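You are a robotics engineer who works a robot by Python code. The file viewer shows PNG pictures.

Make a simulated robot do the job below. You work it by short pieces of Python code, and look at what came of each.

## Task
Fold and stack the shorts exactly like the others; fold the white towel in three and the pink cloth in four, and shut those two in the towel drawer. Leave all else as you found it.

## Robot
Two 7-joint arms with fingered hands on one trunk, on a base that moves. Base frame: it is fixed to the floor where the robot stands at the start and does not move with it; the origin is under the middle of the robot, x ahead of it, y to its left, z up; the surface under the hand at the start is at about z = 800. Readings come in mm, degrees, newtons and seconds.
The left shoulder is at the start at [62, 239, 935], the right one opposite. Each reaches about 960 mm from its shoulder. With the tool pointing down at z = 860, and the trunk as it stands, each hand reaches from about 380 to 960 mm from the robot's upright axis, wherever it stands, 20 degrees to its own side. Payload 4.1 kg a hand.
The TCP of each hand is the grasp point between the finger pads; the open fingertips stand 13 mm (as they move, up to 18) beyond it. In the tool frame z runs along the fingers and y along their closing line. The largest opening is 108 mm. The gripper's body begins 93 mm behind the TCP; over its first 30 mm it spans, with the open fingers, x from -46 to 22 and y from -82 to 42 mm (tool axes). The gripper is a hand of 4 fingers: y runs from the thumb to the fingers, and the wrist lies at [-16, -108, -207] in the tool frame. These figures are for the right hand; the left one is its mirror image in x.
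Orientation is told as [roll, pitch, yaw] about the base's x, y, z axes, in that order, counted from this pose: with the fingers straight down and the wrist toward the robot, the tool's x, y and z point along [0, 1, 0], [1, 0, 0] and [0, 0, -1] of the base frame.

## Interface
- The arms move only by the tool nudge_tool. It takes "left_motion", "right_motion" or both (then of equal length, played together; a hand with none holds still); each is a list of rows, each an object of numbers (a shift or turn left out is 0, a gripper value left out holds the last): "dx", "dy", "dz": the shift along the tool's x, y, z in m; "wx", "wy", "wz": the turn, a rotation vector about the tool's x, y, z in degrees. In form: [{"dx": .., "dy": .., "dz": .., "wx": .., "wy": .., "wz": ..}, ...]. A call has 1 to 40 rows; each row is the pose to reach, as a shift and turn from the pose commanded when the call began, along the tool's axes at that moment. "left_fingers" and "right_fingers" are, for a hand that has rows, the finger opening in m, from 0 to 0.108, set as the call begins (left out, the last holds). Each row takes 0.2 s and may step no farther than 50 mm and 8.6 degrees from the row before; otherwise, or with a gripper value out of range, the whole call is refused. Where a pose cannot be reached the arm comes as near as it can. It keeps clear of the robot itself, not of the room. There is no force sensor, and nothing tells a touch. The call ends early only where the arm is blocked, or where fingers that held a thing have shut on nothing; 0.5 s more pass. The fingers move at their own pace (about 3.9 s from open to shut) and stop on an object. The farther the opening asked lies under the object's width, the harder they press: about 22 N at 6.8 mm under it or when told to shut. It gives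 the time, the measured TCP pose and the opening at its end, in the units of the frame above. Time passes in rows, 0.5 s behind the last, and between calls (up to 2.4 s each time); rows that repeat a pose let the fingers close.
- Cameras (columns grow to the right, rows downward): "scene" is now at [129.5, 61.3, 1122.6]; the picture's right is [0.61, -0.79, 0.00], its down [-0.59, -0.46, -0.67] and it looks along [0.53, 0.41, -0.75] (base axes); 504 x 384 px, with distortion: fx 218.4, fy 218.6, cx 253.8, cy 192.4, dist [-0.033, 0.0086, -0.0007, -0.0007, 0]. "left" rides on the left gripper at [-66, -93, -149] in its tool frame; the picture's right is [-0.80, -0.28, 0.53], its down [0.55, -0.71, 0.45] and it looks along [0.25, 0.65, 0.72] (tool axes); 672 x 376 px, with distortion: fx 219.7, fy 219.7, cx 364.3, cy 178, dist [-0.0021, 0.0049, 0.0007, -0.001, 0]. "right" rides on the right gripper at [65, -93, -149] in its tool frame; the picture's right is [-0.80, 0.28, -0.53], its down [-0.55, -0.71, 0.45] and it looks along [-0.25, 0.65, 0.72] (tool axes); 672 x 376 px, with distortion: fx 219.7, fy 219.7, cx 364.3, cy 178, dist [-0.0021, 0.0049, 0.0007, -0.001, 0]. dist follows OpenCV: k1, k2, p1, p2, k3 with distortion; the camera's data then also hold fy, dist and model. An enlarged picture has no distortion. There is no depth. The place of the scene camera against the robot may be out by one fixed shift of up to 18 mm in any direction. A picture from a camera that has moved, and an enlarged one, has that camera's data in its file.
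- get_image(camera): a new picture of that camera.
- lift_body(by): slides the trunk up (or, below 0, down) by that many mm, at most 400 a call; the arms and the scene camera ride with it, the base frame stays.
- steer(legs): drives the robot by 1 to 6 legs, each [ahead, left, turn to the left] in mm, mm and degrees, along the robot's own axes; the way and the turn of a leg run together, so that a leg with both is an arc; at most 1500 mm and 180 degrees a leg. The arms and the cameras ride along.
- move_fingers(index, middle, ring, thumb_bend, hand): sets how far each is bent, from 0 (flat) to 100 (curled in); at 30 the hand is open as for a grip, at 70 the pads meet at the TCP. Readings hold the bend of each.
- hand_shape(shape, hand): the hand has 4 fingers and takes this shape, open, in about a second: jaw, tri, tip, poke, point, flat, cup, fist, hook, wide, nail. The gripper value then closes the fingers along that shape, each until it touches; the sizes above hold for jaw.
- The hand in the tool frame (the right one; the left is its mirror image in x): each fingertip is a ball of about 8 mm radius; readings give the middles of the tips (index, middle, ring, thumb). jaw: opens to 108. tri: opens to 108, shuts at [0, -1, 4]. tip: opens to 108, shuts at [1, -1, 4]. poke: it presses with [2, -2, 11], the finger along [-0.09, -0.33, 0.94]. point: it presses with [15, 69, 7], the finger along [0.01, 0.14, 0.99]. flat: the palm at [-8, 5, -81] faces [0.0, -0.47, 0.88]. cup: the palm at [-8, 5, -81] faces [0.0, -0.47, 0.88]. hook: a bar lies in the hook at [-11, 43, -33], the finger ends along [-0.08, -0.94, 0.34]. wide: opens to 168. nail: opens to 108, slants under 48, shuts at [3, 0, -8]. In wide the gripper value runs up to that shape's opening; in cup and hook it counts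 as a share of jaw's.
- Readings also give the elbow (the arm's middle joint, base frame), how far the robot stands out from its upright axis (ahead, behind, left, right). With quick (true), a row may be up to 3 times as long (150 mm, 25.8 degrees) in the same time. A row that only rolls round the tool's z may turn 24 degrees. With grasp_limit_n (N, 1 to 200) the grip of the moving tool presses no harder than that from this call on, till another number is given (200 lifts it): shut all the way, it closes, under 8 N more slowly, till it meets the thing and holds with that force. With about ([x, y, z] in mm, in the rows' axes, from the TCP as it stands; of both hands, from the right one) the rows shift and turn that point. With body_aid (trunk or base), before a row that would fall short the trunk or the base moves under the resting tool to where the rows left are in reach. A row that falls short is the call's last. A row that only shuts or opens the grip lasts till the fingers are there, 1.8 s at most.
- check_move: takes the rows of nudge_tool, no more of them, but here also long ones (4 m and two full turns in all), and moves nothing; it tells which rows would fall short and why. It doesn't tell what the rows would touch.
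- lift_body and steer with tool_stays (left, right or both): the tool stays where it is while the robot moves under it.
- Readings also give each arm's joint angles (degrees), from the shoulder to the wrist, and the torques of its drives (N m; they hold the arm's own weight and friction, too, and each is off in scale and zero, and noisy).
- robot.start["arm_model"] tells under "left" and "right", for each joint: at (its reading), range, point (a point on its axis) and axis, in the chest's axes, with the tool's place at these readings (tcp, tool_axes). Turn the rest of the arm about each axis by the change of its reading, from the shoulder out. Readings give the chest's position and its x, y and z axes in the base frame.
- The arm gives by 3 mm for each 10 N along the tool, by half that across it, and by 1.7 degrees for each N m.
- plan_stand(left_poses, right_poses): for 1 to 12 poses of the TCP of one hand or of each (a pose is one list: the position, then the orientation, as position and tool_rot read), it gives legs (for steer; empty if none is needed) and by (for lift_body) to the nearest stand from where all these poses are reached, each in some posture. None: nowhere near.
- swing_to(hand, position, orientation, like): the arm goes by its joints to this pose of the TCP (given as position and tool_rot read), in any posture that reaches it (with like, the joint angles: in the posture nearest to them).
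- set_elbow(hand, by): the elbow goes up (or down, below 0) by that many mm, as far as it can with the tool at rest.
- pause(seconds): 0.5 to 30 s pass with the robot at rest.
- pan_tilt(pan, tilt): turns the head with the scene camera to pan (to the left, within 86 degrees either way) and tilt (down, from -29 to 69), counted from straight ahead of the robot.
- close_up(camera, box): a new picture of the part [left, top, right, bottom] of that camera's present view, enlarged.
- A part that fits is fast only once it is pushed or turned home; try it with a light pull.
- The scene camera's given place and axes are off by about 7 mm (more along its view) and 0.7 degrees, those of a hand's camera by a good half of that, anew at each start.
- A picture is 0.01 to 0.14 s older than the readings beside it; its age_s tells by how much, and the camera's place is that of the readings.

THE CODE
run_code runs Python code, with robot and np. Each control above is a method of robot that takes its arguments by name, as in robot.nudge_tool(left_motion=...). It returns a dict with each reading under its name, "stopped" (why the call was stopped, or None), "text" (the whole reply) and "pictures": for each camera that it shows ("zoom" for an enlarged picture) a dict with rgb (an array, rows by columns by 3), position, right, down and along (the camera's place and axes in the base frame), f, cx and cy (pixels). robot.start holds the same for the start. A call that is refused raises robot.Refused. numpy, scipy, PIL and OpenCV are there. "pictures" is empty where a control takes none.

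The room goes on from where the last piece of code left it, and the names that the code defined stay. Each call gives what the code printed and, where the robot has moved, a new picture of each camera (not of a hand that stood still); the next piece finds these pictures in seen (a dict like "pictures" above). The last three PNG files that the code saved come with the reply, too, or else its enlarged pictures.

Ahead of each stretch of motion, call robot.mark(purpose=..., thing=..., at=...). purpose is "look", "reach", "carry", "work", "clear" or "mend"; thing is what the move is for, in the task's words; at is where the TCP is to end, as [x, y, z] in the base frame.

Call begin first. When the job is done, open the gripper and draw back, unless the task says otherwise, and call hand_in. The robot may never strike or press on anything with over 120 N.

Request:
begin()

```text
The code runs in /workdir/runs/start0.
time_s: 0.0
left_position: [392.8, 548.2, 856.7]
left_tool_rot: [0.0, 0.0, 0.0]
left_grip_width: 107.6
left_shape: jaw
left_bend: [30.0, 30.0, 30.0, 30.0]
left_fingertips: [[-9.0, 60.9, 4.2], [10.7, 62.6, 3.9], [28.3, 62.5, 0.6], [7.0, -60.4, 2.4]]
left_joint angles: [-20.4, 73.5, 54.0, 132.4, 84.7, -91.4, 24.5]
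left_joint torques: [3.56, 16.69, 8.56, -1.15, -0.98, 0.9, -0.08]
left_elbow: [13.0, 612.0, 856.0]
right_position: [553.1, 99.6, 884.2]
right_tool_rot: [-0.1, 0.1, 0.0]
right_grip_width: 107.9
right_shape: jaw
right_bend: [30.0, 30.0, 30.0, 30.0]
right_fingertips: [[8.9, 61.3, 3.9], [-10.1, 61.7, 4.4], [-28.4, 61.2, 0.5], [-7.1, -61.1, 2.0]]
right_joint angles: [102.1, 28.5, -62.9, 94.0, -111.7, 98.2, -96.8]
right_joint torques: [24.65, 7.99, 10.91, -1.99, -0.24, -0.32, -0.15]
right_elbow: [461.0, -249.0, 1063.0]
trunk travel left (down, up): [-440.0, 500.0]
robot x, y, heading: [-2.3, 0.3, 0.2]
stands out: [640.0, 290.0, 680.0, 320.0]
chest position: [2.7, 2.2, 933.5]
chest axes: [[1.0, 0.0, -0.0029], [0.0, 1.0, -0.0023], [0.0029, 0.0023, 1.0]]
head pan, tilt: [37.6, 48.0]
at 0 s; pictures: scene, right, left
```

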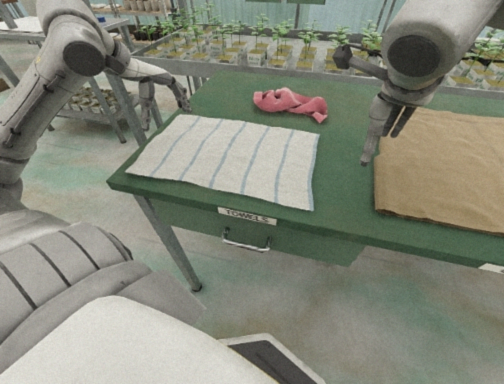

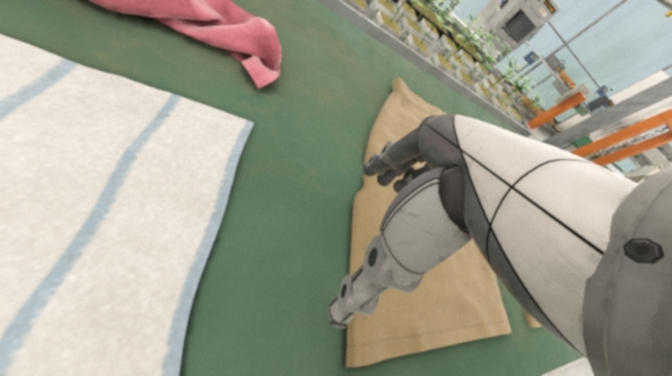

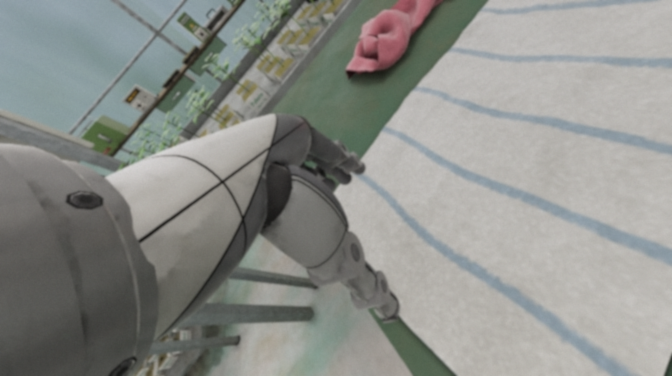

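```python
import numpy as np, cv2
from PIL import Image
print(robot.start.keys())
print({k:(v if k!='rgb' else v.shape) for k,v in robot.start['pictures']['scene'].items()})
print(robot.start['arm_model'])
P0=robot.start['pictures']
def sv(p,name,s=1):
    im=p['rgb'] if isinstance(p,dict) else p
    if s!=1: im=cv2.resize(im,None,fx=s,fy=s,interpolation=cv2.INTER_CUBIC)
    Image.fromarray(im).save(name)
z0=robot.close_up(camera='scene',box=[90,60,370,270])
robot.mark(purpose='look',thing='shorts and the other shorts')
r=robot.pan_tilt(pan=-15,tilt=42)
print(r['text'])
p=robot.get_image(camera='scene')['pictures']['scene']
sv(z0['pictures']['zoom'],'a.png')
sv(p,'b.png',2)
```

```text
dict_keys(['stopped', 'text', 'time_s', 'left_position', 'left_tool_rot', 'left_grip_width', 'left_shape', 'left_bend', 'left_fingertips', 'left_joint angles', 'left_joint torques', 'left_elbow', 'right_position', 'right_tool_rot', 'right_grip_width', 'right_shape', 'right_bend', 'right_fingertips', 'right_joint angles', 'right_joint torques', 'right_elbow', 'trunk travel left (down, up)', 'robot x, y, heading', 'stands out', 'chest position', 'chest axes', 'head pan, tilt', 'pictures', 'arm_model'])
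{'position': array([ 129.5,   61.3, 1122.6]), 'right': array([ 6.097e-01, -7.926e-01,  1.000e-04]), 'down': array([-0.5914, -0.455 , -0.6657]), 'along': array([ 0.5277,  0.4058, -0.7462]), 'f': 218.4, 'cx': 253.8, 'cy': 192.4, 'fy': 218.6, 'dist': array([-0.033 ,  0.0086, -0.0007, -0.0007,  0.    ]), 'model': 'radial', 'age_s': 0.021, 'rgb': (384, 504, 3)}
{'left': {'at': [-20.36, 73.55, 54.03, 132.41, 84.68, -91.41, 24.54], 'range': [[-66.0, 170.0], [-23.0, 147.0], [-147.0, 147.0], [2.0, 144.0], [-164.0, 164.0], [-115.0, 115.0], [-172.0, 172.0]], 'point': [[67.3, 163.5, 0.9], [59.7, 236.6, 2.3], [37.6, 345.7, -26.2], [10.9, 609.6, -75.7], [97.9, 594.0, -9.8], [278.3, 559.3, 134.7], [311.7, 559.5, 91.0]], 'axis': [[0.0009, -0.9546, -0.2978], [0.9385, 0.1036, -0.3293], [0.192, -0.9494, 0.2485], [0.5911, -0.0903, -0.8015], [-0.7079, 0.4182, -0.5692], [-0.3302, -0.9083, -0.2568], [-0.6067, -0.0042, 0.7949]], 'slides': [False, False, False, False, False, False, False], 'tcp': [387.8, 544.2, -71.6], 'tool_axes': [[0.0, 1.0, 0.0053], [1.0, -0.0001, 0.0062], [0.0062, 0.0053, -1.0]]}, 'right': {'at': [102.09, 28.51, -62.85, 94.04, -111.74, 98.17, -96.76], 'range': [[-66.0, 170.0], [-23.0, 147.0], [-147.0, 147.0], [2.0, 144.0], [-164.0, 164.0], [-115.0, 115.0], [-172.0, 172.0]], 'point': [[67.3, -167.9, 0.1], [88.5, -233.7, 25.1], [198.5, -248.4, 54.6], [457.6, -251.7, 129.9], [488.7, -149.8, 158.2], [438.7, 78.5, 161.1], [472.0, 78.7, 117.3]], 'axis': [[-0.0009, -0.956, 0.2933], [0.2122, -0.2868, -0.9342], [0.9581, -0.1274, 0.2567], [-0.2767, -0.1781, 0.9443], [0.0068, 0.9823, 0.1873], [-0.7902, 0.1201, -0.601], [0.6057, 0.0028, -0.7957]], 'slides': [False, False, False, False, False, False, False], 'tcp': [547.9, 95.5, -45.3], 'tool_axes': [[0.0002, 1.0, 0.0036], [1.0, -0.0002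, 0.0048], [0.0048, 0.0036, -1.0]]}}
time_s: 1.6
left_position: [393.0, 548.5, 856.5]
left_tool_rot: [0.0, 0.0, 0.0]
left_grip_width: 107.6
left_shape: jaw
left_bend: [30.0, 30.0, 30.0, 30.0]
left_fingertips: [[-9.0, 60.9, 4.2], [10.7, 62.6, 3.9], [28.3, 62.5, 0.6], [7.0, -60.4, 2.4]]
left_joint angles: [-20.3, 73.6, 54.0, 132.3, 84.7, -91.4, 24.5]
left_joint torques: [3.61, 16.44, 8.45, -1.2, -0.98, 0.91, -0.1]
left_elbow: [13.0, 612.0, 856.0]
right_position: [553.3, 100.0, 884.3]
right_tool_rot: [-0.1, 0.1, 0.0]
right_grip_width: 107.9
right_shape: jaw
right_bend: [30.0, 30.0, 30.0, 30.0]
right_fingertips: [[8.9, 61.3, 3.9], [-10.1, 61.7, 4.4], [-28.4, 61.2, 0.5], [-7.1, -61.1, 2.0]]
right_joint angles: [102.1, 28.4, -62.9, 93.9, -111.7, 98.2, -96.8]
right_joint torques: [24.4, 8.06, 10.96, -1.99, -0.23, -0.31, -0.13]
right_elbow: [461.0, -249.0, 1063.0]
trunk travel left (down, up): [-440.0, 500.0]
robot x, y, heading: [-2.3, 0.3, 0.2]
stands out: [640.0, 290.0, 680.0, 320.0]
chest position: [2.7, 2.2, 933.5]
chest axes: [[1.0, 0.0, -0.0029], [0.0, 1.0, -0.0023], [0.0029, 0.0023, 1.0]]
head pan, tilt: [-15.0, 42.0]
at 2 s; pictures: scene, a.png, b.png
```

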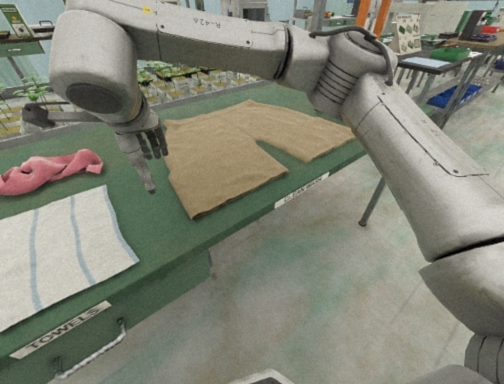

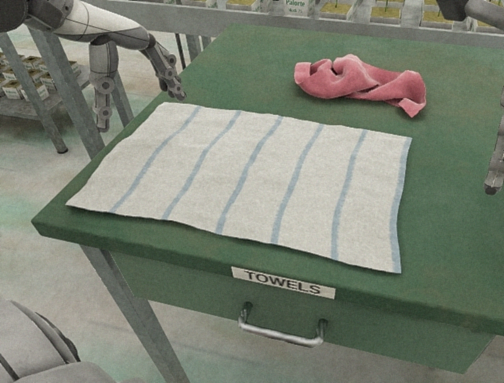

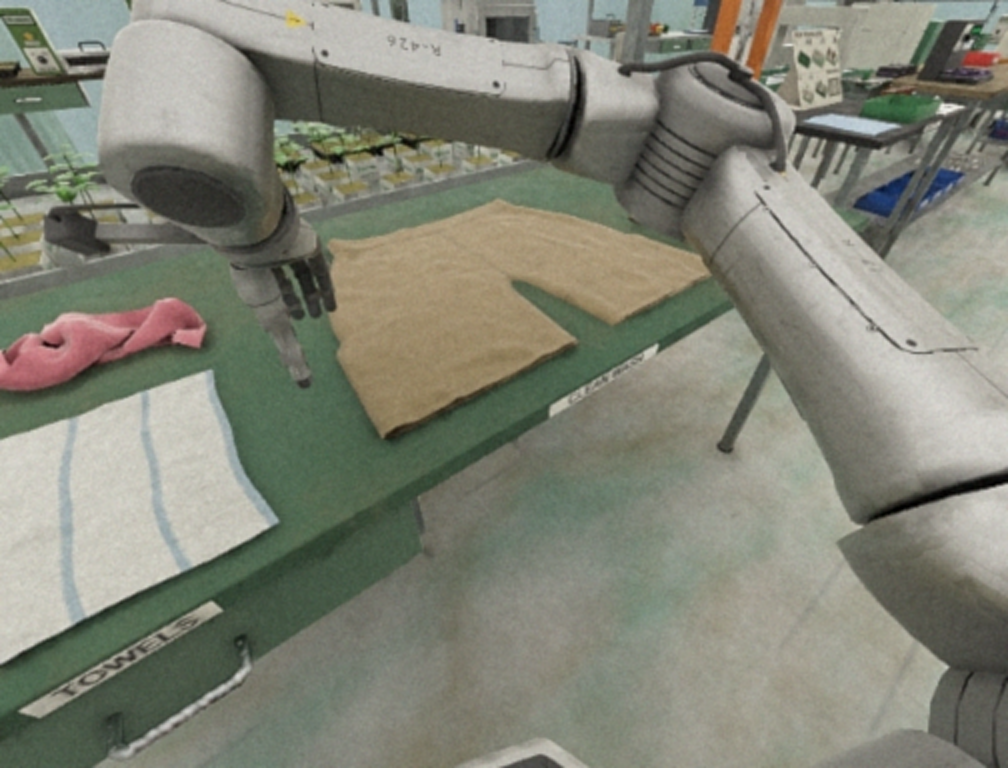

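```python
from scipy.spatial.transform import Rotation as Rot
def ray(p,uv):
    uv=np.array(uv,float).reshape(-1,1,2)
    K=np.array([[p['f'],0,p['cx']],[0,p.get('fy',p['f']),p['cy']],[0,0,1]])
    d=np.array(p['dist'],float) if 'dist' in p and p['dist'] is not None else np.zeros(5)
    n=cv2.undistortPoints(uv,K,d).reshape(-1,2)
    return n[:,:1]*p['right']+n[:,1:]*p['down']+p['along']
def onz(p,uv,z=800):
    d=ray(p,uv); t=(z-p['position'][2])/d[:,2]
    return p['position']+d*t[:,None]
def proj(p,X):
    X=np.array(X,float).reshape(-1,3)-p['position']
    c=np.stack([X@p['right'],X@p['down'],X@p['along']],1)
    K=np.array([[p['f'],0,p['cx']],[0,p.get('fy',p['f']),p['cy']],[0,0,1]])
    d=np.array(p['dist'],float) if 'dist' in p and p['dist'] is not None else np.zeros(5)
    uv,_=cv2.projectPoints(c,np.zeros(3),np.zeros(3),K,d)
    uv=uv.reshape(-1,2); uv[c[:,2]<=1]=-1e4
    return uv
def tri(obs):
    A=np.zeros((3,3));b=np.zeros(3);L=[]
    for p,uv in obs:
        d=ray(p,uv)[0];d/=np.linalg.norm(d);M=np.eye(3)-np.outer(d,d);A+=M;b+=M@p['position'];L.append((M,p['position']))
    X=np.linalg.solve(A,b)
    return X,[np.linalg.norm(M@(X-o)) for M,o in L]
np.set_printoptions(precision=1,suppress=True)
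s0=P0['scene'];s1=p
print('edge',onz(s0,[[108,181],[300,222],[500,262]]),onz(s1,[[0,347],[200,246],[365,150]]))
print('towel',onz(s0,[[127,173],[181,116],[319,135],[313,210]]))
print('shorts',onz(s1,[[193,219],[289,171],[257,140],[307,161],[355,135],[249,100],[165,121]]))
print(tri([(s0,[319,135]),(P0['right'],[253,122])]),tri([(s1,[106,185]),(P0['right'],[253,122])]))
print(tri([(s1,[193,219]),(P0['right'],[347,367])]),tri([(s1,[289,171]),(P0['right'],[511,333])]))
zr=robot.close_up(camera='scene',box=[300,20,504,175])
zr2=robot.close_up(camera='right',box=[336,0,672,188])
```

```text
edge [[ 196.1  499.   800. ]
 [ 351.9  129.1  800. ]
 [ 478.  -161.9  800. ]] [[ 304.2  274.1  800. ]
 [ 395.3    9.9  800. ]
 [ 605.2 -485.2  800. ]]
towel [[234.4 489.2 800. ]
 [464.1 585.  800. ]
 [619.6 224.1 800. ]
 [389.9 123.2 800. ]]
shorts [[ 463.4   18.2  800. ]
 [ 565.1 -228.7  800. ]
 [ 741.1 -192.8  800. ]
 [ 595.2 -293.3  800. ]
 [ 694.3 -511.8  800. ]
 [1089.2 -254.3  800. ]
 [ 960.5   89.3  800. ]]
(array([668.3, 247.6, 768. ]), [np.float64(7.020298951737859), np.float64(7.020298951737928)]) (array([682.5, 252.3, 755.1]), [np.float64(8.185902886926113), np.float64(8.185902886926241)])
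(array([466.8,  22.3, 791.7]), [np.float64(4.496356488280117), np.float64(4.496356488280094)]) (array([ 574.9, -233.9,  797.1]), [np.float64(4.166164308696816), np.float64(4.166164308696852)])
at 2 s; pictures: 006_zoom.png, 007_zoom.png
```

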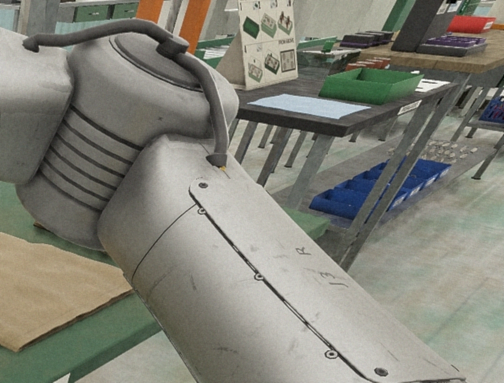

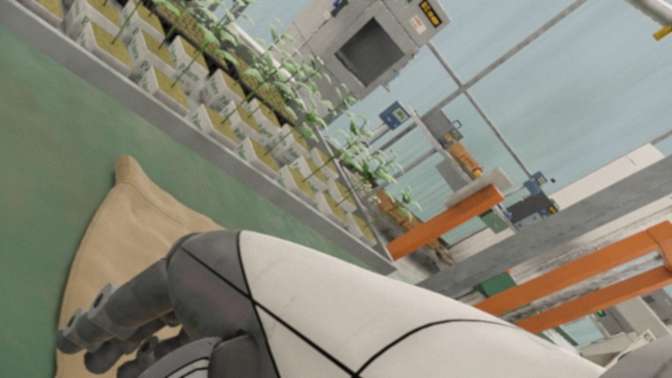

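```python
robot.mark(purpose='look',thing='the other, folded shorts')
r=robot.pan_tilt(pan=-70,tilt=20)
pa=robot.get_image(camera='scene')['pictures']['scene']
sv(pa,'a.png',2)
r=robot.pan_tilt(pan=75,tilt=20)
pb=robot.get_image(camera='scene')['pictures']['scene']
sv(pb,'b.png',2)
```

```text
at 6 s; pictures: scene, a.png, b.png
```

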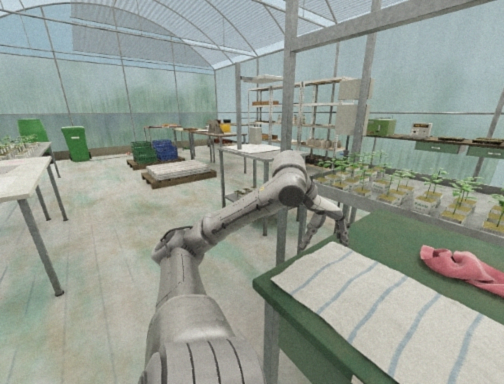

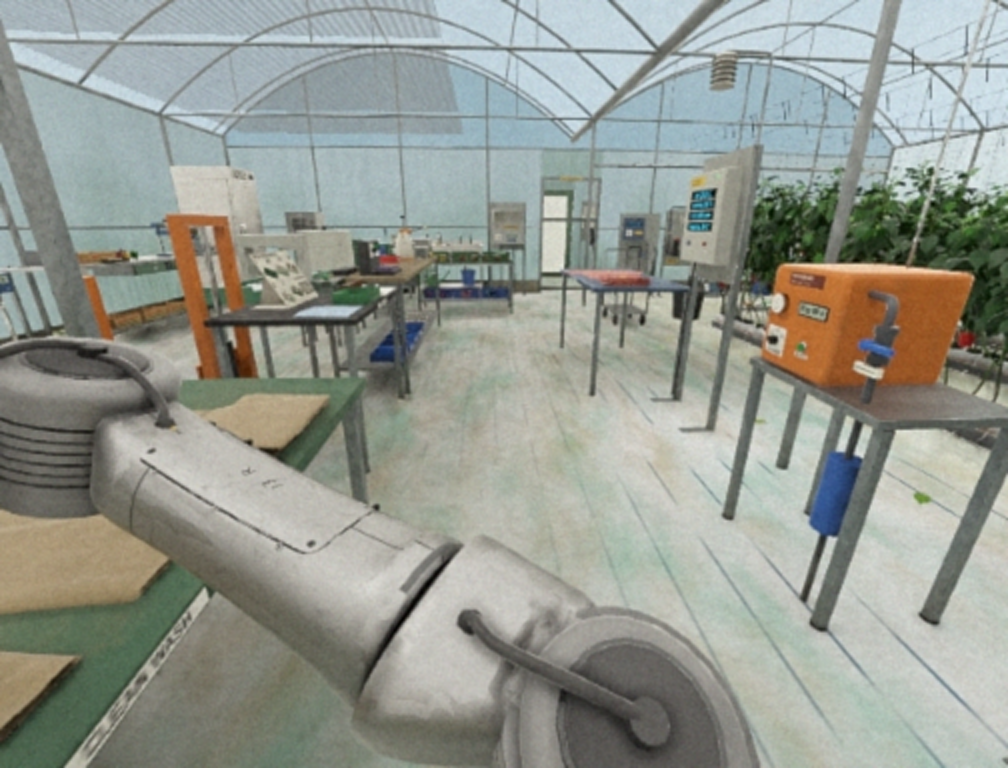

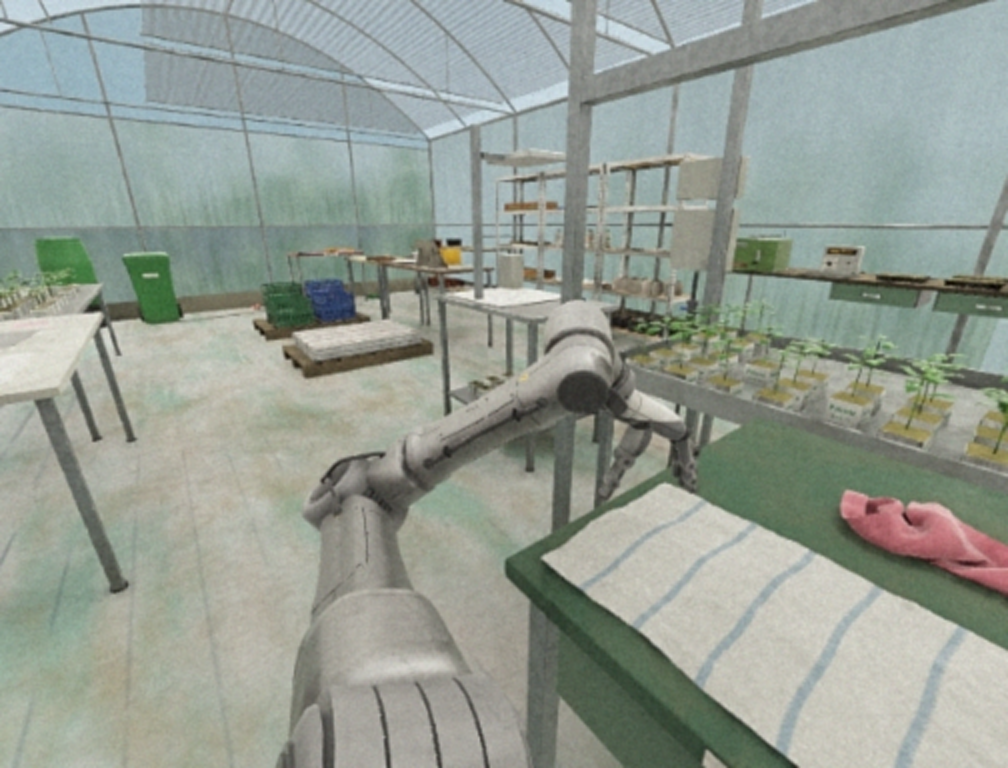

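```python
TH=np.radians(23.0)
U=np.array([np.cos(TH),np.sin(TH),0]);V=np.array([-np.sin(TH),np.cos(TH),0]);Z=np.array([0,0,1.])
def T(X):
    X=np.array(X,float); return np.stack([X@U,X@V,X@Z],-1)
def B(X):
    X=np.array(X,float); return X[...,:1]*U+X[...,1:2]*V+X[...,2:3]*Z
print('stack',T(onz(pa,np.array([[330,396],[245,395],[283,448],[200,410]])/2,815)))
print('table end',T(onz(pa,np.array([[362,379],[185,380],[205,587],[60,760]])/2)))
print('table left',T(onz(pb,np.array([[506,560],[748,422],[1000,492],[770,755]])/2)))
print('edge',T(onz(s0,[[108,181],[300,222],[500,262]])),T(onz(s1,[[0,347],[200,246],[365,150]])))
print('towel',T(onz(s0,[[127,173],[181,116],[319,135],[313,210]])))
print('pink',T(onz(s0,[[253,100],[327,118],[290,88]],810)))
print(T(robot.start['left_position']),T(robot.start['right_position']))
print(tri([(s0,[313,210]),(s1,[139,261])]),tri([(s0,[319,135]),(s1,[106,185])]),tri([(s0,[181,116]),(pb,[667/2,483/2])]),tri([(pa,[80/2,658/2]),(s1,[289,171])]))
print(robot.plan_stand(left_poses=[list(B([900,-290,800]))+[0,0,23],list(B([450,-170,800]))+[0,0,23]],right_poses=[list(B([900,-660,800]))+[0,0,23],list(B([450,-740,800]))+[0,0,23]]))
```

```text
stack [[  395.1 -1069.4   815. ]
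 [  591.7 -1083.4   815. ]
 [  396.2  -823.2   815. ]
 [  642.7  -998.9   815. ]]
table end [[  365.7 -1227.5   800. ]
 [  827.8 -1238.7   800. ]
 [  359.6  -524.4   800. ]
 [  368.6  -356.    800. ]]
table left [[ 376.3  401.9  800. ]
 [ 997.9  400.5  800. ]
 [1044.4   42.8  800. ]
 [ 405.7  112.9  800. ]]
edge [[ 375.5  382.7  800. ]
 [ 374.4  -18.6  800. ]
 [ 376.7 -335.8  800. ]] [[ 387.1  133.4  800. ]
 [ 367.7 -145.3  800. ]
 [ 367.5 -683.1  800. ]]
towel [[406.9 358.7 800. ]
 [655.8 357.2 800. ]
 [657.9 -35.8 800. ]
 [407.  -38.9 800. ]]
pink [[784.  174.8 810. ]
 [732.5 -51.6 810. ]
 [901.8  76.2 810. ]]
[575.8 351.1 856.7] [ 548.  -124.4  884.2]
(array([421.1, 130.5, 759.6]), [np.float64(1.1554915030220787), np.float64(1.1554915030219195)]) (array([692.8, 248.4, 751.8]), [np.float64(0.02099668156145457), np.float64(0.020996681561653678)]) (array([532.5, 689.1, 737.8]), [np.float64(2.719871637796258), np.float64(2.7198716377962366)]) (array([ 615.4, -253.8,  759. ]), [np.float64(0.20836752613452855), np.float64(0.20836752613447082)])
{'stopped': None, 'text': 'legs: [[450.0, -225.0, 0.0]]\nby: 300.0', 'legs': [[450.0, -225.0, 0.0]], 'by': 300.0, 'pictures': {}}
at 6 s; pictures: scene
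```

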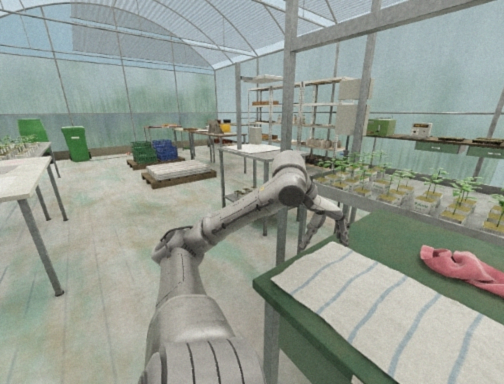

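```python
S={}
def upd(r):
    for k,v in r.items():
        if k not in('pictures','text'): S[k]=v
    if r.get('stopped'): print('STOPPED',r['stopped'])
    return r
upd(r)
def base_to(u,v,head=23.0,**kw):
    x,y,h=S['robot x, y, heading']
    D=B([u,v,0])[:2]-np.array([x,y]); th=np.radians(head-h)
    a=np.radians(h)+th/2
    Rm=np.array([[np.cos(a),np.sin(a)],[-np.sin(a),np.cos(a)]])
    d=Rm@D/(np.sinc(th/2/np.pi))
    r=upd(robot.steer(legs=[[float(d[0]),float(d[1]),float(np.degrees(th))]],**kw))
    x,y,h=S['robot x, y, heading']; print('base',T([x,y,0])[:2],h)
    return r
robot.mark(purpose='reach',thing='shorts')
upd(robot.lift_body(by=250))
r=base_to(30,-520)
r=upd(robot.pan_tilt(pan=-35,tilt=52))
print(r['text'])
p=robot.get_image(camera='scene')['pictures']['scene'];sv(p,'a.png',2)
```

```text
base [  33.3 -518.3] 23.5
time_s: 15.3
left_position: [374.7, 199.0, 1106.7]
left_tool_rot: [0.0, 0.0, 23.6]
left_grip_width: 107.6
left_shape: jaw
left_bend: [30.0, 30.0, 30.0, 30.0]
left_fingertips: [[-9.0, 60.9, 4.2], [10.7, 62.6, 3.9], [28.3, 62.5, 0.6], [7.0, -60.4, 2.4]]
left_joint angles: [-20.5, 73.5, 54.1, 132.5, 84.8, -91.4, 24.6]
left_joint torques: [3.61, 16.83, 8.43, -1.07, -0.98, 0.91, -0.1]
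left_elbow: [1.0, 105.0, 1107.1]
right_position: [701.3, -147.8, 1134.2]
right_tool_rot: [-0.1, 0.1, 23.6]
right_grip_width: 107.9
right_shape: jaw
right_bend: [30.0, 30.0, 30.0, 30.0]
right_fingertips: [[8.9, 61.3, 3.9], [-10.1, 61.7, 4.4], [-28.4, 61.2, 0.5], [-7.1, -61.1, 2.0]]
right_joint angles: [102.1, 28.5, -62.9, 94.1, -111.7, 98.2, -96.7]
right_joint torques: [24.35, 8.12, 10.97, -1.79, -0.23, -0.3, -0.13]
right_elbow: [756.0, -505.0, 1313.0]
trunk travel left (down, up): [-691.0, 249.0]
robot x, y, heading: [233.1, -464.1, 23.5]
stands out: [640.0, 290.0, 680.0, 320.0]
chest position: [236.1, -457.0, 1183.8]
chest axes: [[0.9163, 0.4005, -0.0029], [-0.4005, 0.9163, -0.0023], [0.0018, 0.0033, 1.0]]
head pan, tilt: [-35.0, 52.1]
at 15 s; pictures: scene, right, left, a.png
```

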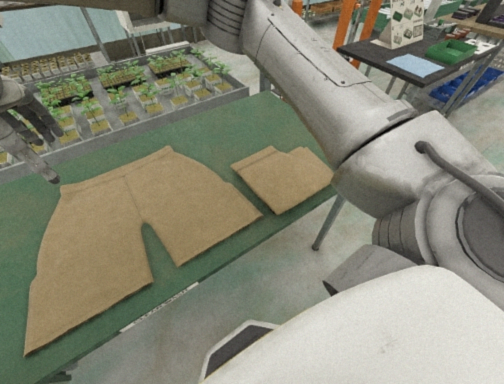

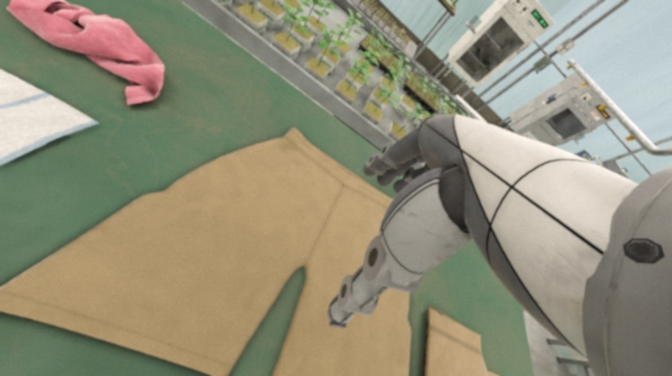

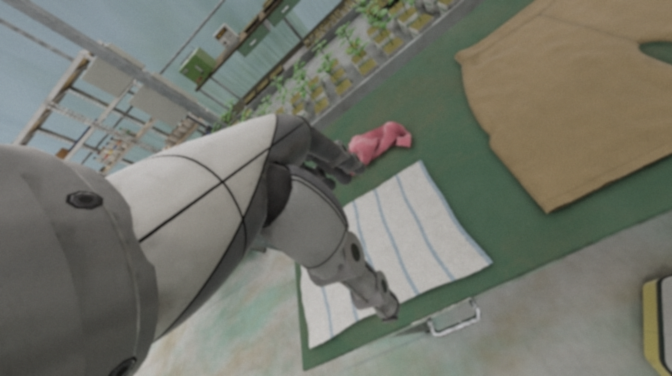

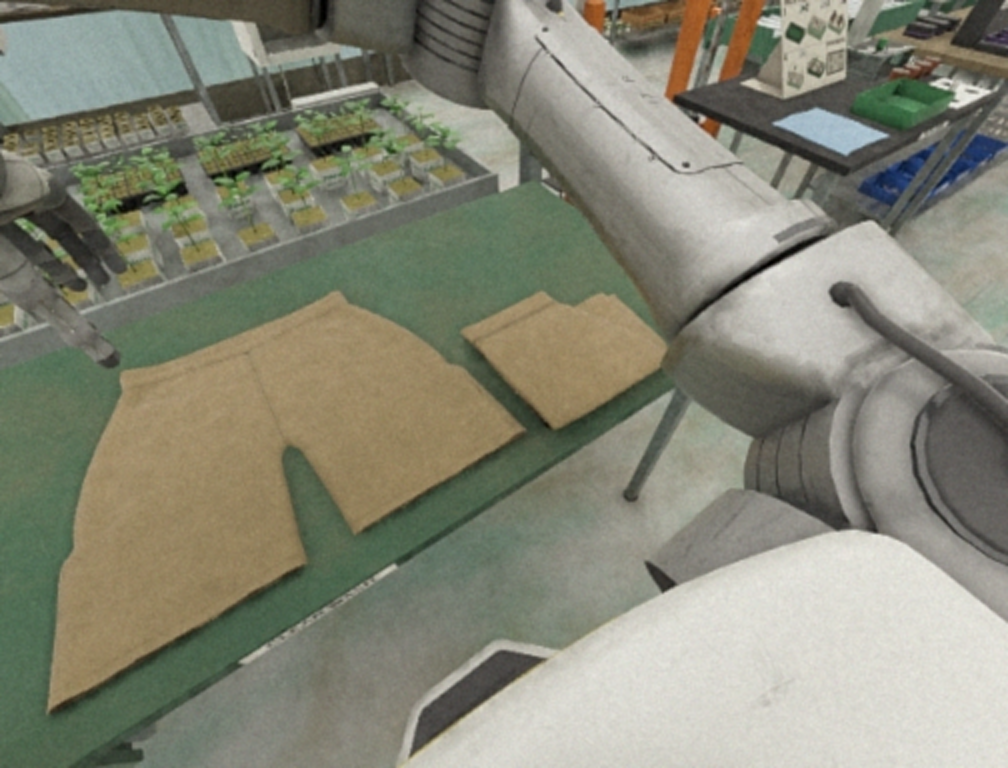

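```python
s2=p; r2=seen['right']; l2=seen['left']
z1=robot.close_up(camera='scene',box=[222,130,342,221])['pictures']['zoom']
sv(z1,'a.png',2)
z2=robot.close_up(camera='right',box=[400,290,552,375])['pictures']['zoom']
sv(z2,'b.png',1.5)
print('crotch',tri([(s2,[145,222]),(r2,[304,265]),(l2,[639,46])]))
print('waist L',tri([(s2,[61,185]),(r2,[294,127]),(l2,[455,55])]))
print('hem L',tri([(s2,[24,356]),(l2,[547,212])]))
print('towel far R',tri([(r2,[99,123]),(l2,[421,160])]))
def ortho(p,u0,u1,v0,v1,z,s=1.5):
    # top view: far side up, left at left
    us=np.arange(u1,u0,-1/s);vs=np.arange(v1,v0,-1/s)
    VV,UU=np.meshgrid(vs,us)
    X=B(np.stack([UU,VV,np.full_like(UU,z)],-1).reshape(-1,3))
    X=X-p['position']; zc=X@p['along']; x=X@p['right']/zc;y=X@p['down']/zc
    if p.get('dist') is not None:
        k1,k2,p1,p2,k3=p['dist'];rr=x*x+y*y;g=1+k1*rr+k2*rr*rr+k3*rr**3
        x,y=x*g+2*p1*x*y+p2*(rr+2*x*x),y*g+p1*(rr+2*y*y)+2*p2*x*y
    mx=(x*p['f']+p['cx']);my=(y*p.get('fy',p['f'])+p['cy']);mx[zc<=0]=-10
    return cv2.remap(p['rgb'],mx.reshape(UU.shape).astype('f4'),my.reshape(UU.shape).astype('f4'),cv2.INTER_CUBIC)
def grid(im,u0,u1,v0,v1,s,step=50):
    im=im.copy();ov=im.copy()
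    for u in range(int(np.ceil(u0/step))*step,int(u1)+1,step):
        y=int(round((u1-u)*s));cv2.line(ov,(0,y),(im.shape[1],y),(255,255,255),1)
    for v in range(int(np.ceil(v0/step))*step,int(v1)+1,step):
        x=int(round((v1-v)*s));cv2.line(ov,(x,0),(x,im.shape[0]),(255,255,255),1)
    im=cv2.addWeighted(ov,.25,im,.75,0)
    for u in range(int(np.ceil(u0/step))*step,int(u1)+1,step):
        cv2.putText(im,str(u),(2,int((u1-u)*s)-2),0,.4,(255,255,0),1)
    for v in range(int(np.ceil(v0/step))*step,int(v1)+1,step):
        cv2.putText(im,str(v),(int((v1-v)*s)+2,12),0,.4,(255,255,0),1)
    return im
def top(p,box,z,name,s=1.5,step=50):
    sv(grid(ortho(p,*box,z,s),*box,s,step),name)
top(s2,(330,1050,-1250,-100),790,'c.png',1.0)
```

```text
crotch (array([ 770. , -187.2,  782.1]), [np.float64(6.4147134944909325), np.float64(9.375826962595008), np.float64(5.960056585767197)])
waist L (array([965.5, 113.1, 802.4]), [np.float64(12.026135672660901), np.float64(13.34607205100198), np.float64(6.907902376185217)])
hem L (array([471.6,  31.7, 784.6]), [np.float64(0.9643080929705039), np.float64(0.9643080929706218)])
towel far R (array([630.2, 237.7, 813. ]), [np.float64(1.0972322928928955), np.float64(1.0972322928929286)])
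at 15 s; pictures: a.png, b.png, c.png
```

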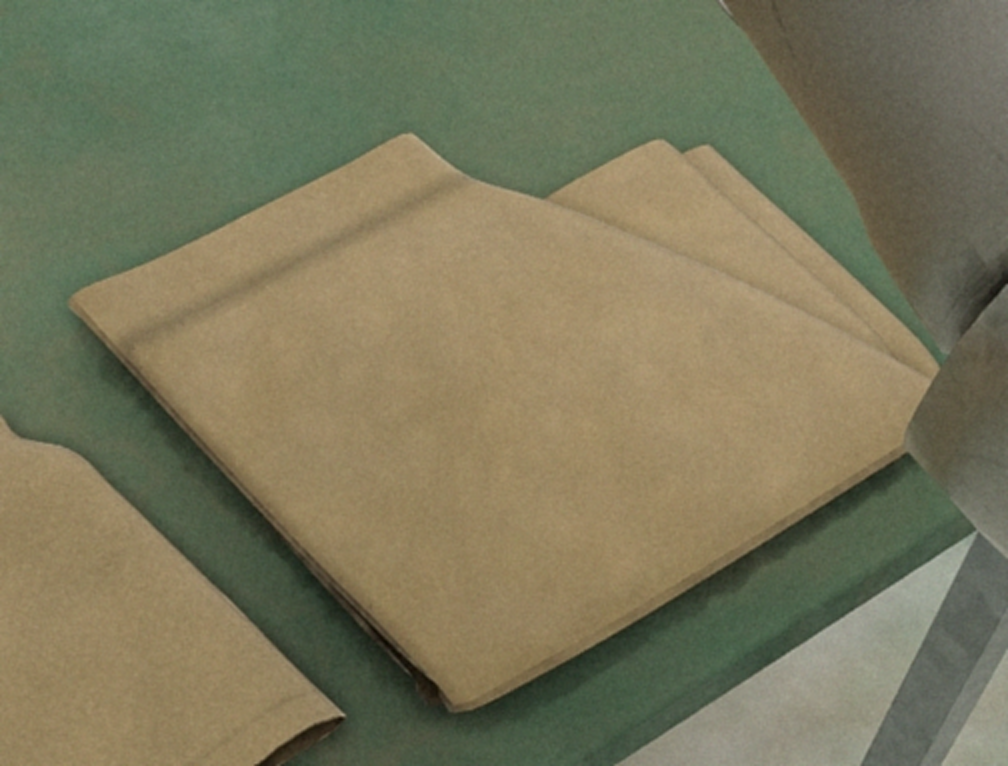

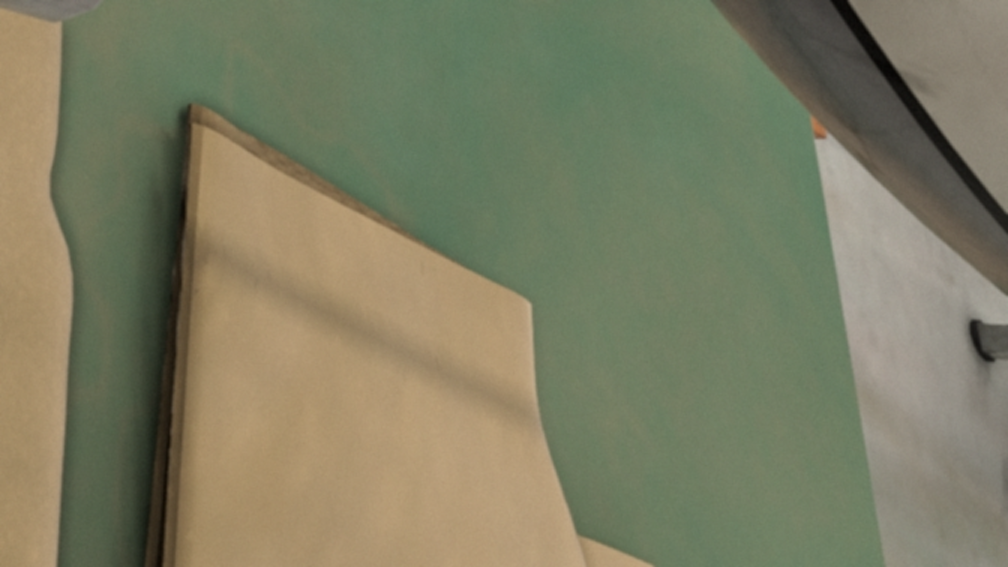

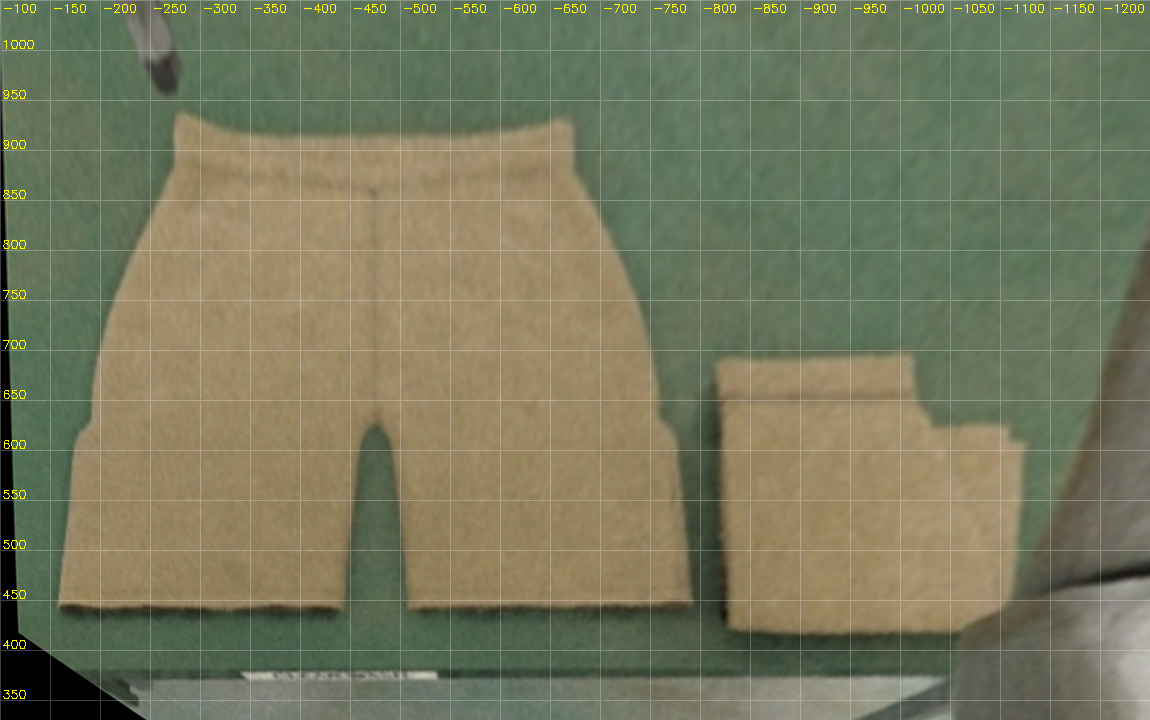

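```python
za=robot.close_up(camera='scene',box=[226,158,296,220])['pictures']['zoom']
zb=robot.close_up(camera='scene',box=[275,138,345,196])['pictures']['zoom']
zc=robot.close_up(camera='right',box=[405,300,517,376])['pictures']['zoom']
def enh(p,g=0.7):
    im=p['rgb'].astype('f4')/255
    return (np.clip(im**g*1.05,0,1)*255).astype('u1')
sv(enh(za),'a.png',2);sv(zb,'b.png',2);sv(enh(zc),'c.png',2)
print(za['rgb'].shape,{k:v for k,v in za.items() if k!='rgb'})
```

```text
(383, 504, 3) {'position': array([ 371.7, -454.4, 1366.6]), 'right': array([-0.2, -1. ,  0. ]), 'down': array([-0.8,  0.2, -0.6]), 'along': array([ 0.6, -0.1, -0.8]), 'f': 1346.4, 'cx': 207.3, 'cy': 212.0, 'age_s': 0.025}
at 15 s; pictures: a.png, b.png, c.png
```

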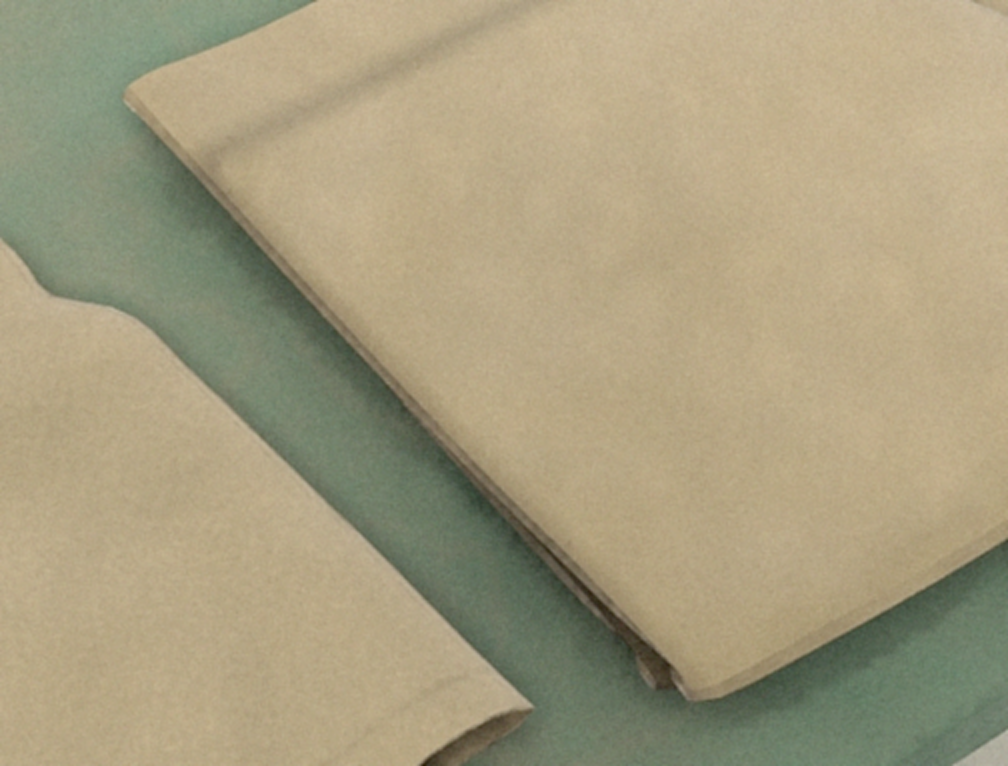

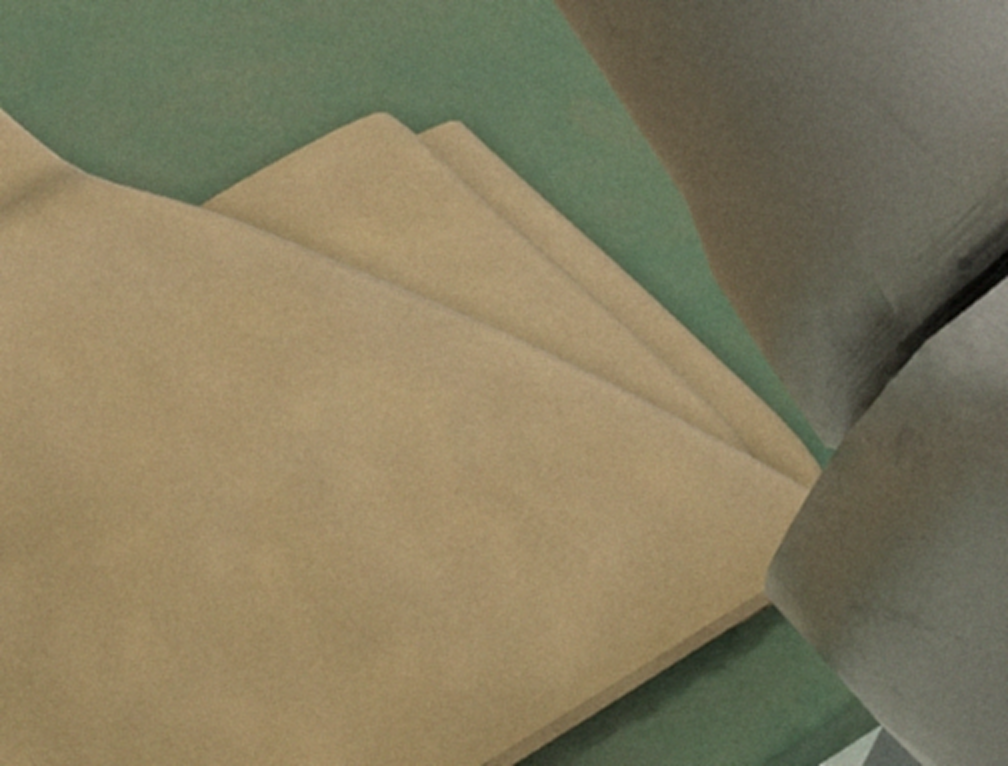

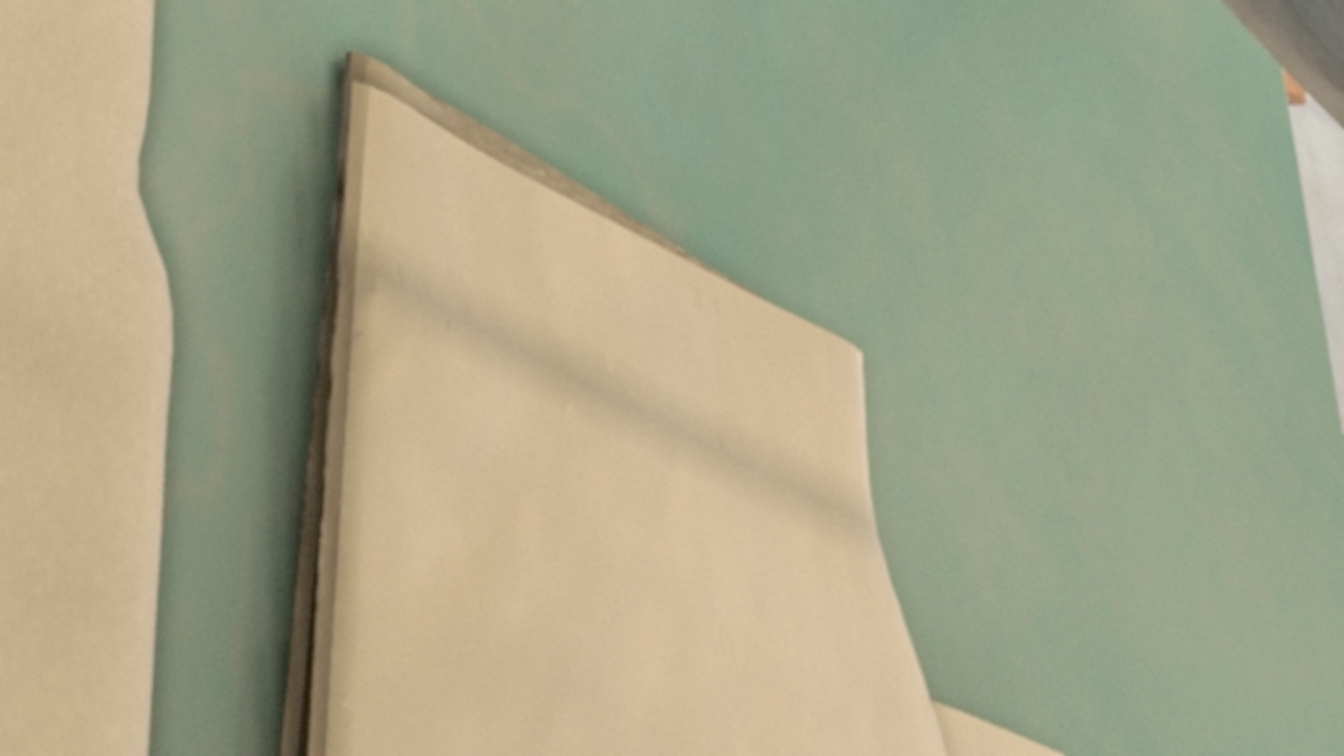

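```python
from scipy.optimize import least_squares
AM=robot.start['arm_model']
R0=np.array([[0,1,0],[1,0,0],[0,0,-1.]]).T
def Rtool(rpy): return Rot.from_euler('xyz',rpy,degrees=True).as_matrix()@R0
def rpy_of(R): return Rot.from_matrix(R@R0.T).as_euler('xyz',degrees=True)
def Rz(a): return Rot.from_euler('z',a,degrees=True).as_matrix()
def RT(yaw=0,lean=0,pitch=0):
    """tool orientation. yaw: against the table (deg, left +); lean: about the closing line (+ = wrist goes to the hand's right); pitch: + = fingers point ahead (wrist lower)"""
    return Rz(np.degrees(TH)+yaw)@Rot.from_euler('y',-pitch,degrees=True).as_matrix()@Rot.from_euler('x',lean,degrees=True).as_matrix()@R0
def rod(a,t):
    K=np.array([[0,-a[2],a[1]],[a[2],0,-a[0]],[-a[1],a[0],0]]);return np.eye(3)+np.sin(t)*K+(1-np.cos(t))*K@K
for h in AM:
    AM[h]['_p']=np.array(AM[h]['point']);a=np.array(AM[h]['axis']);AM[h]['_a']=a/np.linalg.norm(a,axis=1)[:,None]
def fk(h,q):
    m=AM[h];R=np.eye(3);t=np.zeros(3);pts=[];axs=[]
    for i in range(7):
        pts.append(R@m['_p'][i]+t);axs.append(R@m['_a'][i])
        Ri=rod(m['_a'][i],np.radians(q[i]-m['at'][i]));ti=m['_p'][i]-Ri@m['_p'][i]
        t=R@ti+t;R=R@Ri
    return R@np.array(m['tcp'])+t,R@np.array(m['tool_axes']).T,np.array(pts),np.array(axs)
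def chest(u=None,v=None,head=None,z=None):
    if u is None: return np.array(S['chest position']),np.array(S['chest axes']).T
    return B([u,v,z]),Rz(head)
def ik(h,p,R,ch,q0,w=0.002,it=60):
    pc=ch[1].T@(p-ch[0]);Rc=ch[1].T@R;q=np.array(q0,float);rg=np.array(AM[h]['range'])
    mid=rg.mean(1);half=(rg[:,1]-rg[:,0])/2
    for k in range(it):
        t,Rq,pts,axs=fk(h,q)
        e=np.r_[pc-t,200*Rot.from_matrix(Rc@Rq.T).as_rotvec()]
        J=np.vstack([np.cross(axs,t-pts).T,200*axs.T])
        Ji=J.T@np.linalg.inv(J@J.T+100*np.eye(6))
        g=-((q-mid)/half)**5*w*50
        dq=Ji@e+(np.eye(7)-np.linalg.pinv(J)@J)@g*(k<it-10)
        dq*=min(1,0.25/np.abs(dq).max())
        q=np.clip(q+np.degrees(dq),rg[:,0]+2,rg[:,1]-2)
    t,Rq,pts,axs=fk(h,q)
    err=np.linalg.norm(np.r_[pc-t,200*Rot.from_matrix(Rc@Rq.T).as_rotvec()])
    P=np.vstack([pts,t])@ch[1].T+ch[0]
    return q,err,P
for h in('left','right'):
    t,R,pts,_=fk(h,S[h+'_joint angles']);c=chest();print(c[1]@t+c[0],S[h+'_position'],c[1]@pts[3]+c[0],S[h+'_elbow'],np.linalg.norm(np.diff(pts,axis=0),axis=1))
print(T(RT(0,30,0)[:,2]*100),T(RT(0,0,30)[:,2]*100))
def segd(a,b,c,d):
    s=np.linspace(0,1,12)[:,None];A=a+(b-a)*s;C=c+(d-c)*s
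    return np.linalg.norm(A[:,None]-C[None],axis=2).min()
def caps(h,P,R):
    cam=P[7]+R@np.array([65 if h=='right' else -66,-93,-149])
    return [(P[1],P[3],60),(P[3],P[5],52),(P[5],P[7]+R@np.array([0,-20,-90]),50),(P[7],P[7]+R@np.array([0,-20,-90]),35),(cam,cam,35)]
def clear(c1,c2): return min(segd(a,b,c,d)-r-s for a,b,r in c1 for c,d,s in c2)
def arc(pt,vc,n=9,k=0.95):
    out=[]
    for a in np.linspace(0,np.pi,n):
        r=pt[1]-vc; out.append(B([pt[0],vc+r*np.cos(a),pt[2]+k*abs(r)*np.sin(a)]))
    return out
qL0=[30,40,20,100,60,-80,30];qR0=[30,40,-20,100,-60,80,-30]
def evalfold(ub,vb,head,zc,far):
    ch=chest(ub,vb,head,zc);near='left' if far=='right' else 'right'
    A={far:arc([885,-295,805],-477,7),near:arc([475,-182,805],-477,7)}
    q={'left':qL0,'right':qR0};E=[];C=[];Q=[]
    for i in range(7):
        R=RT(0,40*i/6,0);cp={}
        for h in q:
            q[h],e,P=ik(h,A[h][i],R,ch,q[h],it=60 if i==0 else 25);E.append(e);cp[h]=caps(h,P,R)
        torso=[(ch[0]+[0,0,-300],ch[0]+[0,0,200],150)]
        C.append([clear(cp['left'],cp['right']),min(clear(cp[h][1:],torso) for h in cp)])
    return max(E),np.array(C).min(0)
for far,head in(('left',23),('left',0),('left',-20),('right',23),('right',45),('right',65)):
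    for vb in(-300,-450,-600,-750):
        print(far,head,vb,*evalfold(90,vb,head,1184,far))
```

```text
[ 373.   195.9 1109.2] [374.7, 199.0, 1106.7] [   1.3  105.3 1106.5] [1.0, 105.0, 1107.1] [ 73.5 114.9 269.8 110.3 233.7  55. ]
[ 699.4 -150.5 1136.3] [701.3, -147.8, 1134.2] [ 756.4 -503.9 1313. ] [756.0, -505.0, 1313.0] [ 73.5 114.8 269.8 110.2 233.7  55. ]
[ -0.   50.  -86.6] [ 50.    0.  -86.6]
left 23 -300 272.10060773255555 [-15.2  77.6]
left 23 -450 147.5323393813218 [-74.4  80.6]
left 23 -600 180.89104203010285 [-89.1  77.9]
left 23 -750 427.680846036092 [-71.3  76.3]
left 0 -300 115.60881401964566 [-29.5  77.6]
left 0 -450 138.62924677346328 [-62.7  80.6]
left 0 -600 370.32246307950726 [-36.3  72.6]
left 0 -750 568.1434649747836 [-15.5  -3.6]
left -20 -300 107.48533055699447 [-60.1  75.5]
left -20 -450 287.16089654570254 [-49.1  67.3]
left -20 -600 426.5504919693369 [-63.5 -43.7]
left -20 -750 588.4447668315466 [-42.6 -47.1]
right 23 -300 516.2981575224572 [ 83.5 -41.6]
right 23 -450 367.8225237736737 [50.8 61.7]
right 23 -600 204.3340024057341 [-34.7  93.5]
right 23 -750 554.606803507558 [ 89.1 119. ]
right 45 -300 619.1474284674015 [ 131.5 -127.1]
right 45 -450 380.2523163037617 [-73.6  30.8]
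right 45 -600 180.09977165905303 [-50.9  87.4]
right 45 -750 236.75862022620808 [32.1 87.3]
right 65 -300 576.7550429359541 [-100.9  -44.3]
right 65 -450 421.8269363444341 [-86.7 -39.8]
right 65 -600 294.59808569014155 [-104.1  -15. ]
right 65 -750 116.95743579602723 [-24.4  76.5]
at 15 s; pictures: none, as the robot has not moved
```

```python
import time
def bestik(h,p,R,ch,n=6,seed=0):
    rs=np.random.RandomState(seed);rg=np.array(AM[h]['range']);out=[]
    for i in range(n):
        q0=rs.uniform(rg[:,0]*.8,rg[:,1]*.8) if i else (qL0 if h=='left' else qR0)
        q,e,P=ik(h,p,R,ch,q0,it=50);out.append((e,q,P))
    return sorted(out,key=lambda x:x[0])
ch=chest(90,-500,23,1184)
for h,v in(('left',-300),('right',-700)):
    for e,q,P in bestik(h,B([650,v,805]),RT(),ch,12): print(h,round(e,1),q,T(P[3]))
```

```text
left 0.0 [ 13.5  18.  -23.9 121.    3.8 -92.8  32.7] [ 280.9 -161.2  834.7]
left 0.0 [ 23.5  42.3 -45.1 123.8  15.2 -84.9  61.3] [329.3 -33.2 926.3]
left 0.0 [ 11.8  -1.4  -9.8 118.6  -7.2 -93.8  10.9] [ 267.  -281.4  816.5]
left 0.0 [  79.    59.6  -99.5  114.3 -142.1   57.2  -85.1] [ 475.8  -24.9 1212.5]
left 0.0 [ 12.   -5.3  -6.9 118.1  -9.5 -93.5   6.5] [ 266.8 -305.8  818.4]
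left 0.0 [ 16.7  29.2 -32.5 122.3   9.5 -90.1  45.5] [298.7 -97.4 866.8]
left 0.0 [  47.    58.6  -58.2  114.5 -143.9   71.1 -111.7] [ 407.9   15.9 1075. ]
left 0.0 [ 62.1  62.3 -97.4 125.5  18.6 -65.3 102.5] [ 433.4   13.  1137. ]
left 0.0 [  54.7   60.6  -68.3  114.5 -142.8   67.6 -105.2] [ 425.6   13.4 1110.9]
left 30.2 [ 16.9 -21.   10.4 116.4 -20.4 -89.6 -14.8] [ 282.6 -400.9  847.6]
left 73.0 [ 16.5 -21.   31.8 123.2 162.   90.6 145.4] [ 278.5 -390.2  842. ]
left 1235.6 [ 168.   145.   122.     4.    56.6  -91.6 -170. ] [ 125.3   72.8 1069. ]
right 0.0 [  52.6   59.7  -65.3  114.5 -143.2   69.3 -107.1] [  422.5 -1016.6  1097.5]
right 0.0 [  54.9   60.1  -68.3  114.5 -142.9   68.3 -105.2] [  427.7 -1015.4  1108.1]
right 0.0 [  79.7   59.1 -100.1  114.3 -142.    57.5  -84.7] [ 478.5 -976.  1212.5]
right 0.0 [  47.7   58.4  -58.8  114.6 -144.    71.6 -111.2] [  411.1 -1017.6  1074.3]
right 0.0 [ 62.   61.8 -96.9 125.7  18.9 -66.2 102.2] [  434.9 -1015.4  1132.8]
right 0.0 [ 12.1  -5.3  -7.5 118.1  -9.9 -93.7   7. ] [ 267.3 -697.1  817.7]
right 0.0 [ 11.9  -1.5 -10.3 118.6  -7.7 -94.   11.1] [ 267.7 -720.4  815.7]
right 0.0 [ 13.8  17.9 -24.3 121.    3.4 -93.2  33. ] [ 282.7 -840.3  833.4]
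right 0.0 [ 24.   42.1 -45.7 123.8  15.  -85.5  61.6] [ 332.2 -968.6  924.7]
right 28.0 [ 16.6 -21.    9.4 116.3 -20.8 -89.7 -14.1] [ 281.2 -601.7  846.8]
right 69.7 [ 16.2 -21.   30.8 123.3 162.   90.6 146. ] [ 277.  -612.5  841.1]
right 1237.1 [ 168.   145.   121.9    4.    57.6  -91.  -170. ] [  125.3 -1076.6  1066.2]
at 15 s; pictures: none, as the robot has not moved
```

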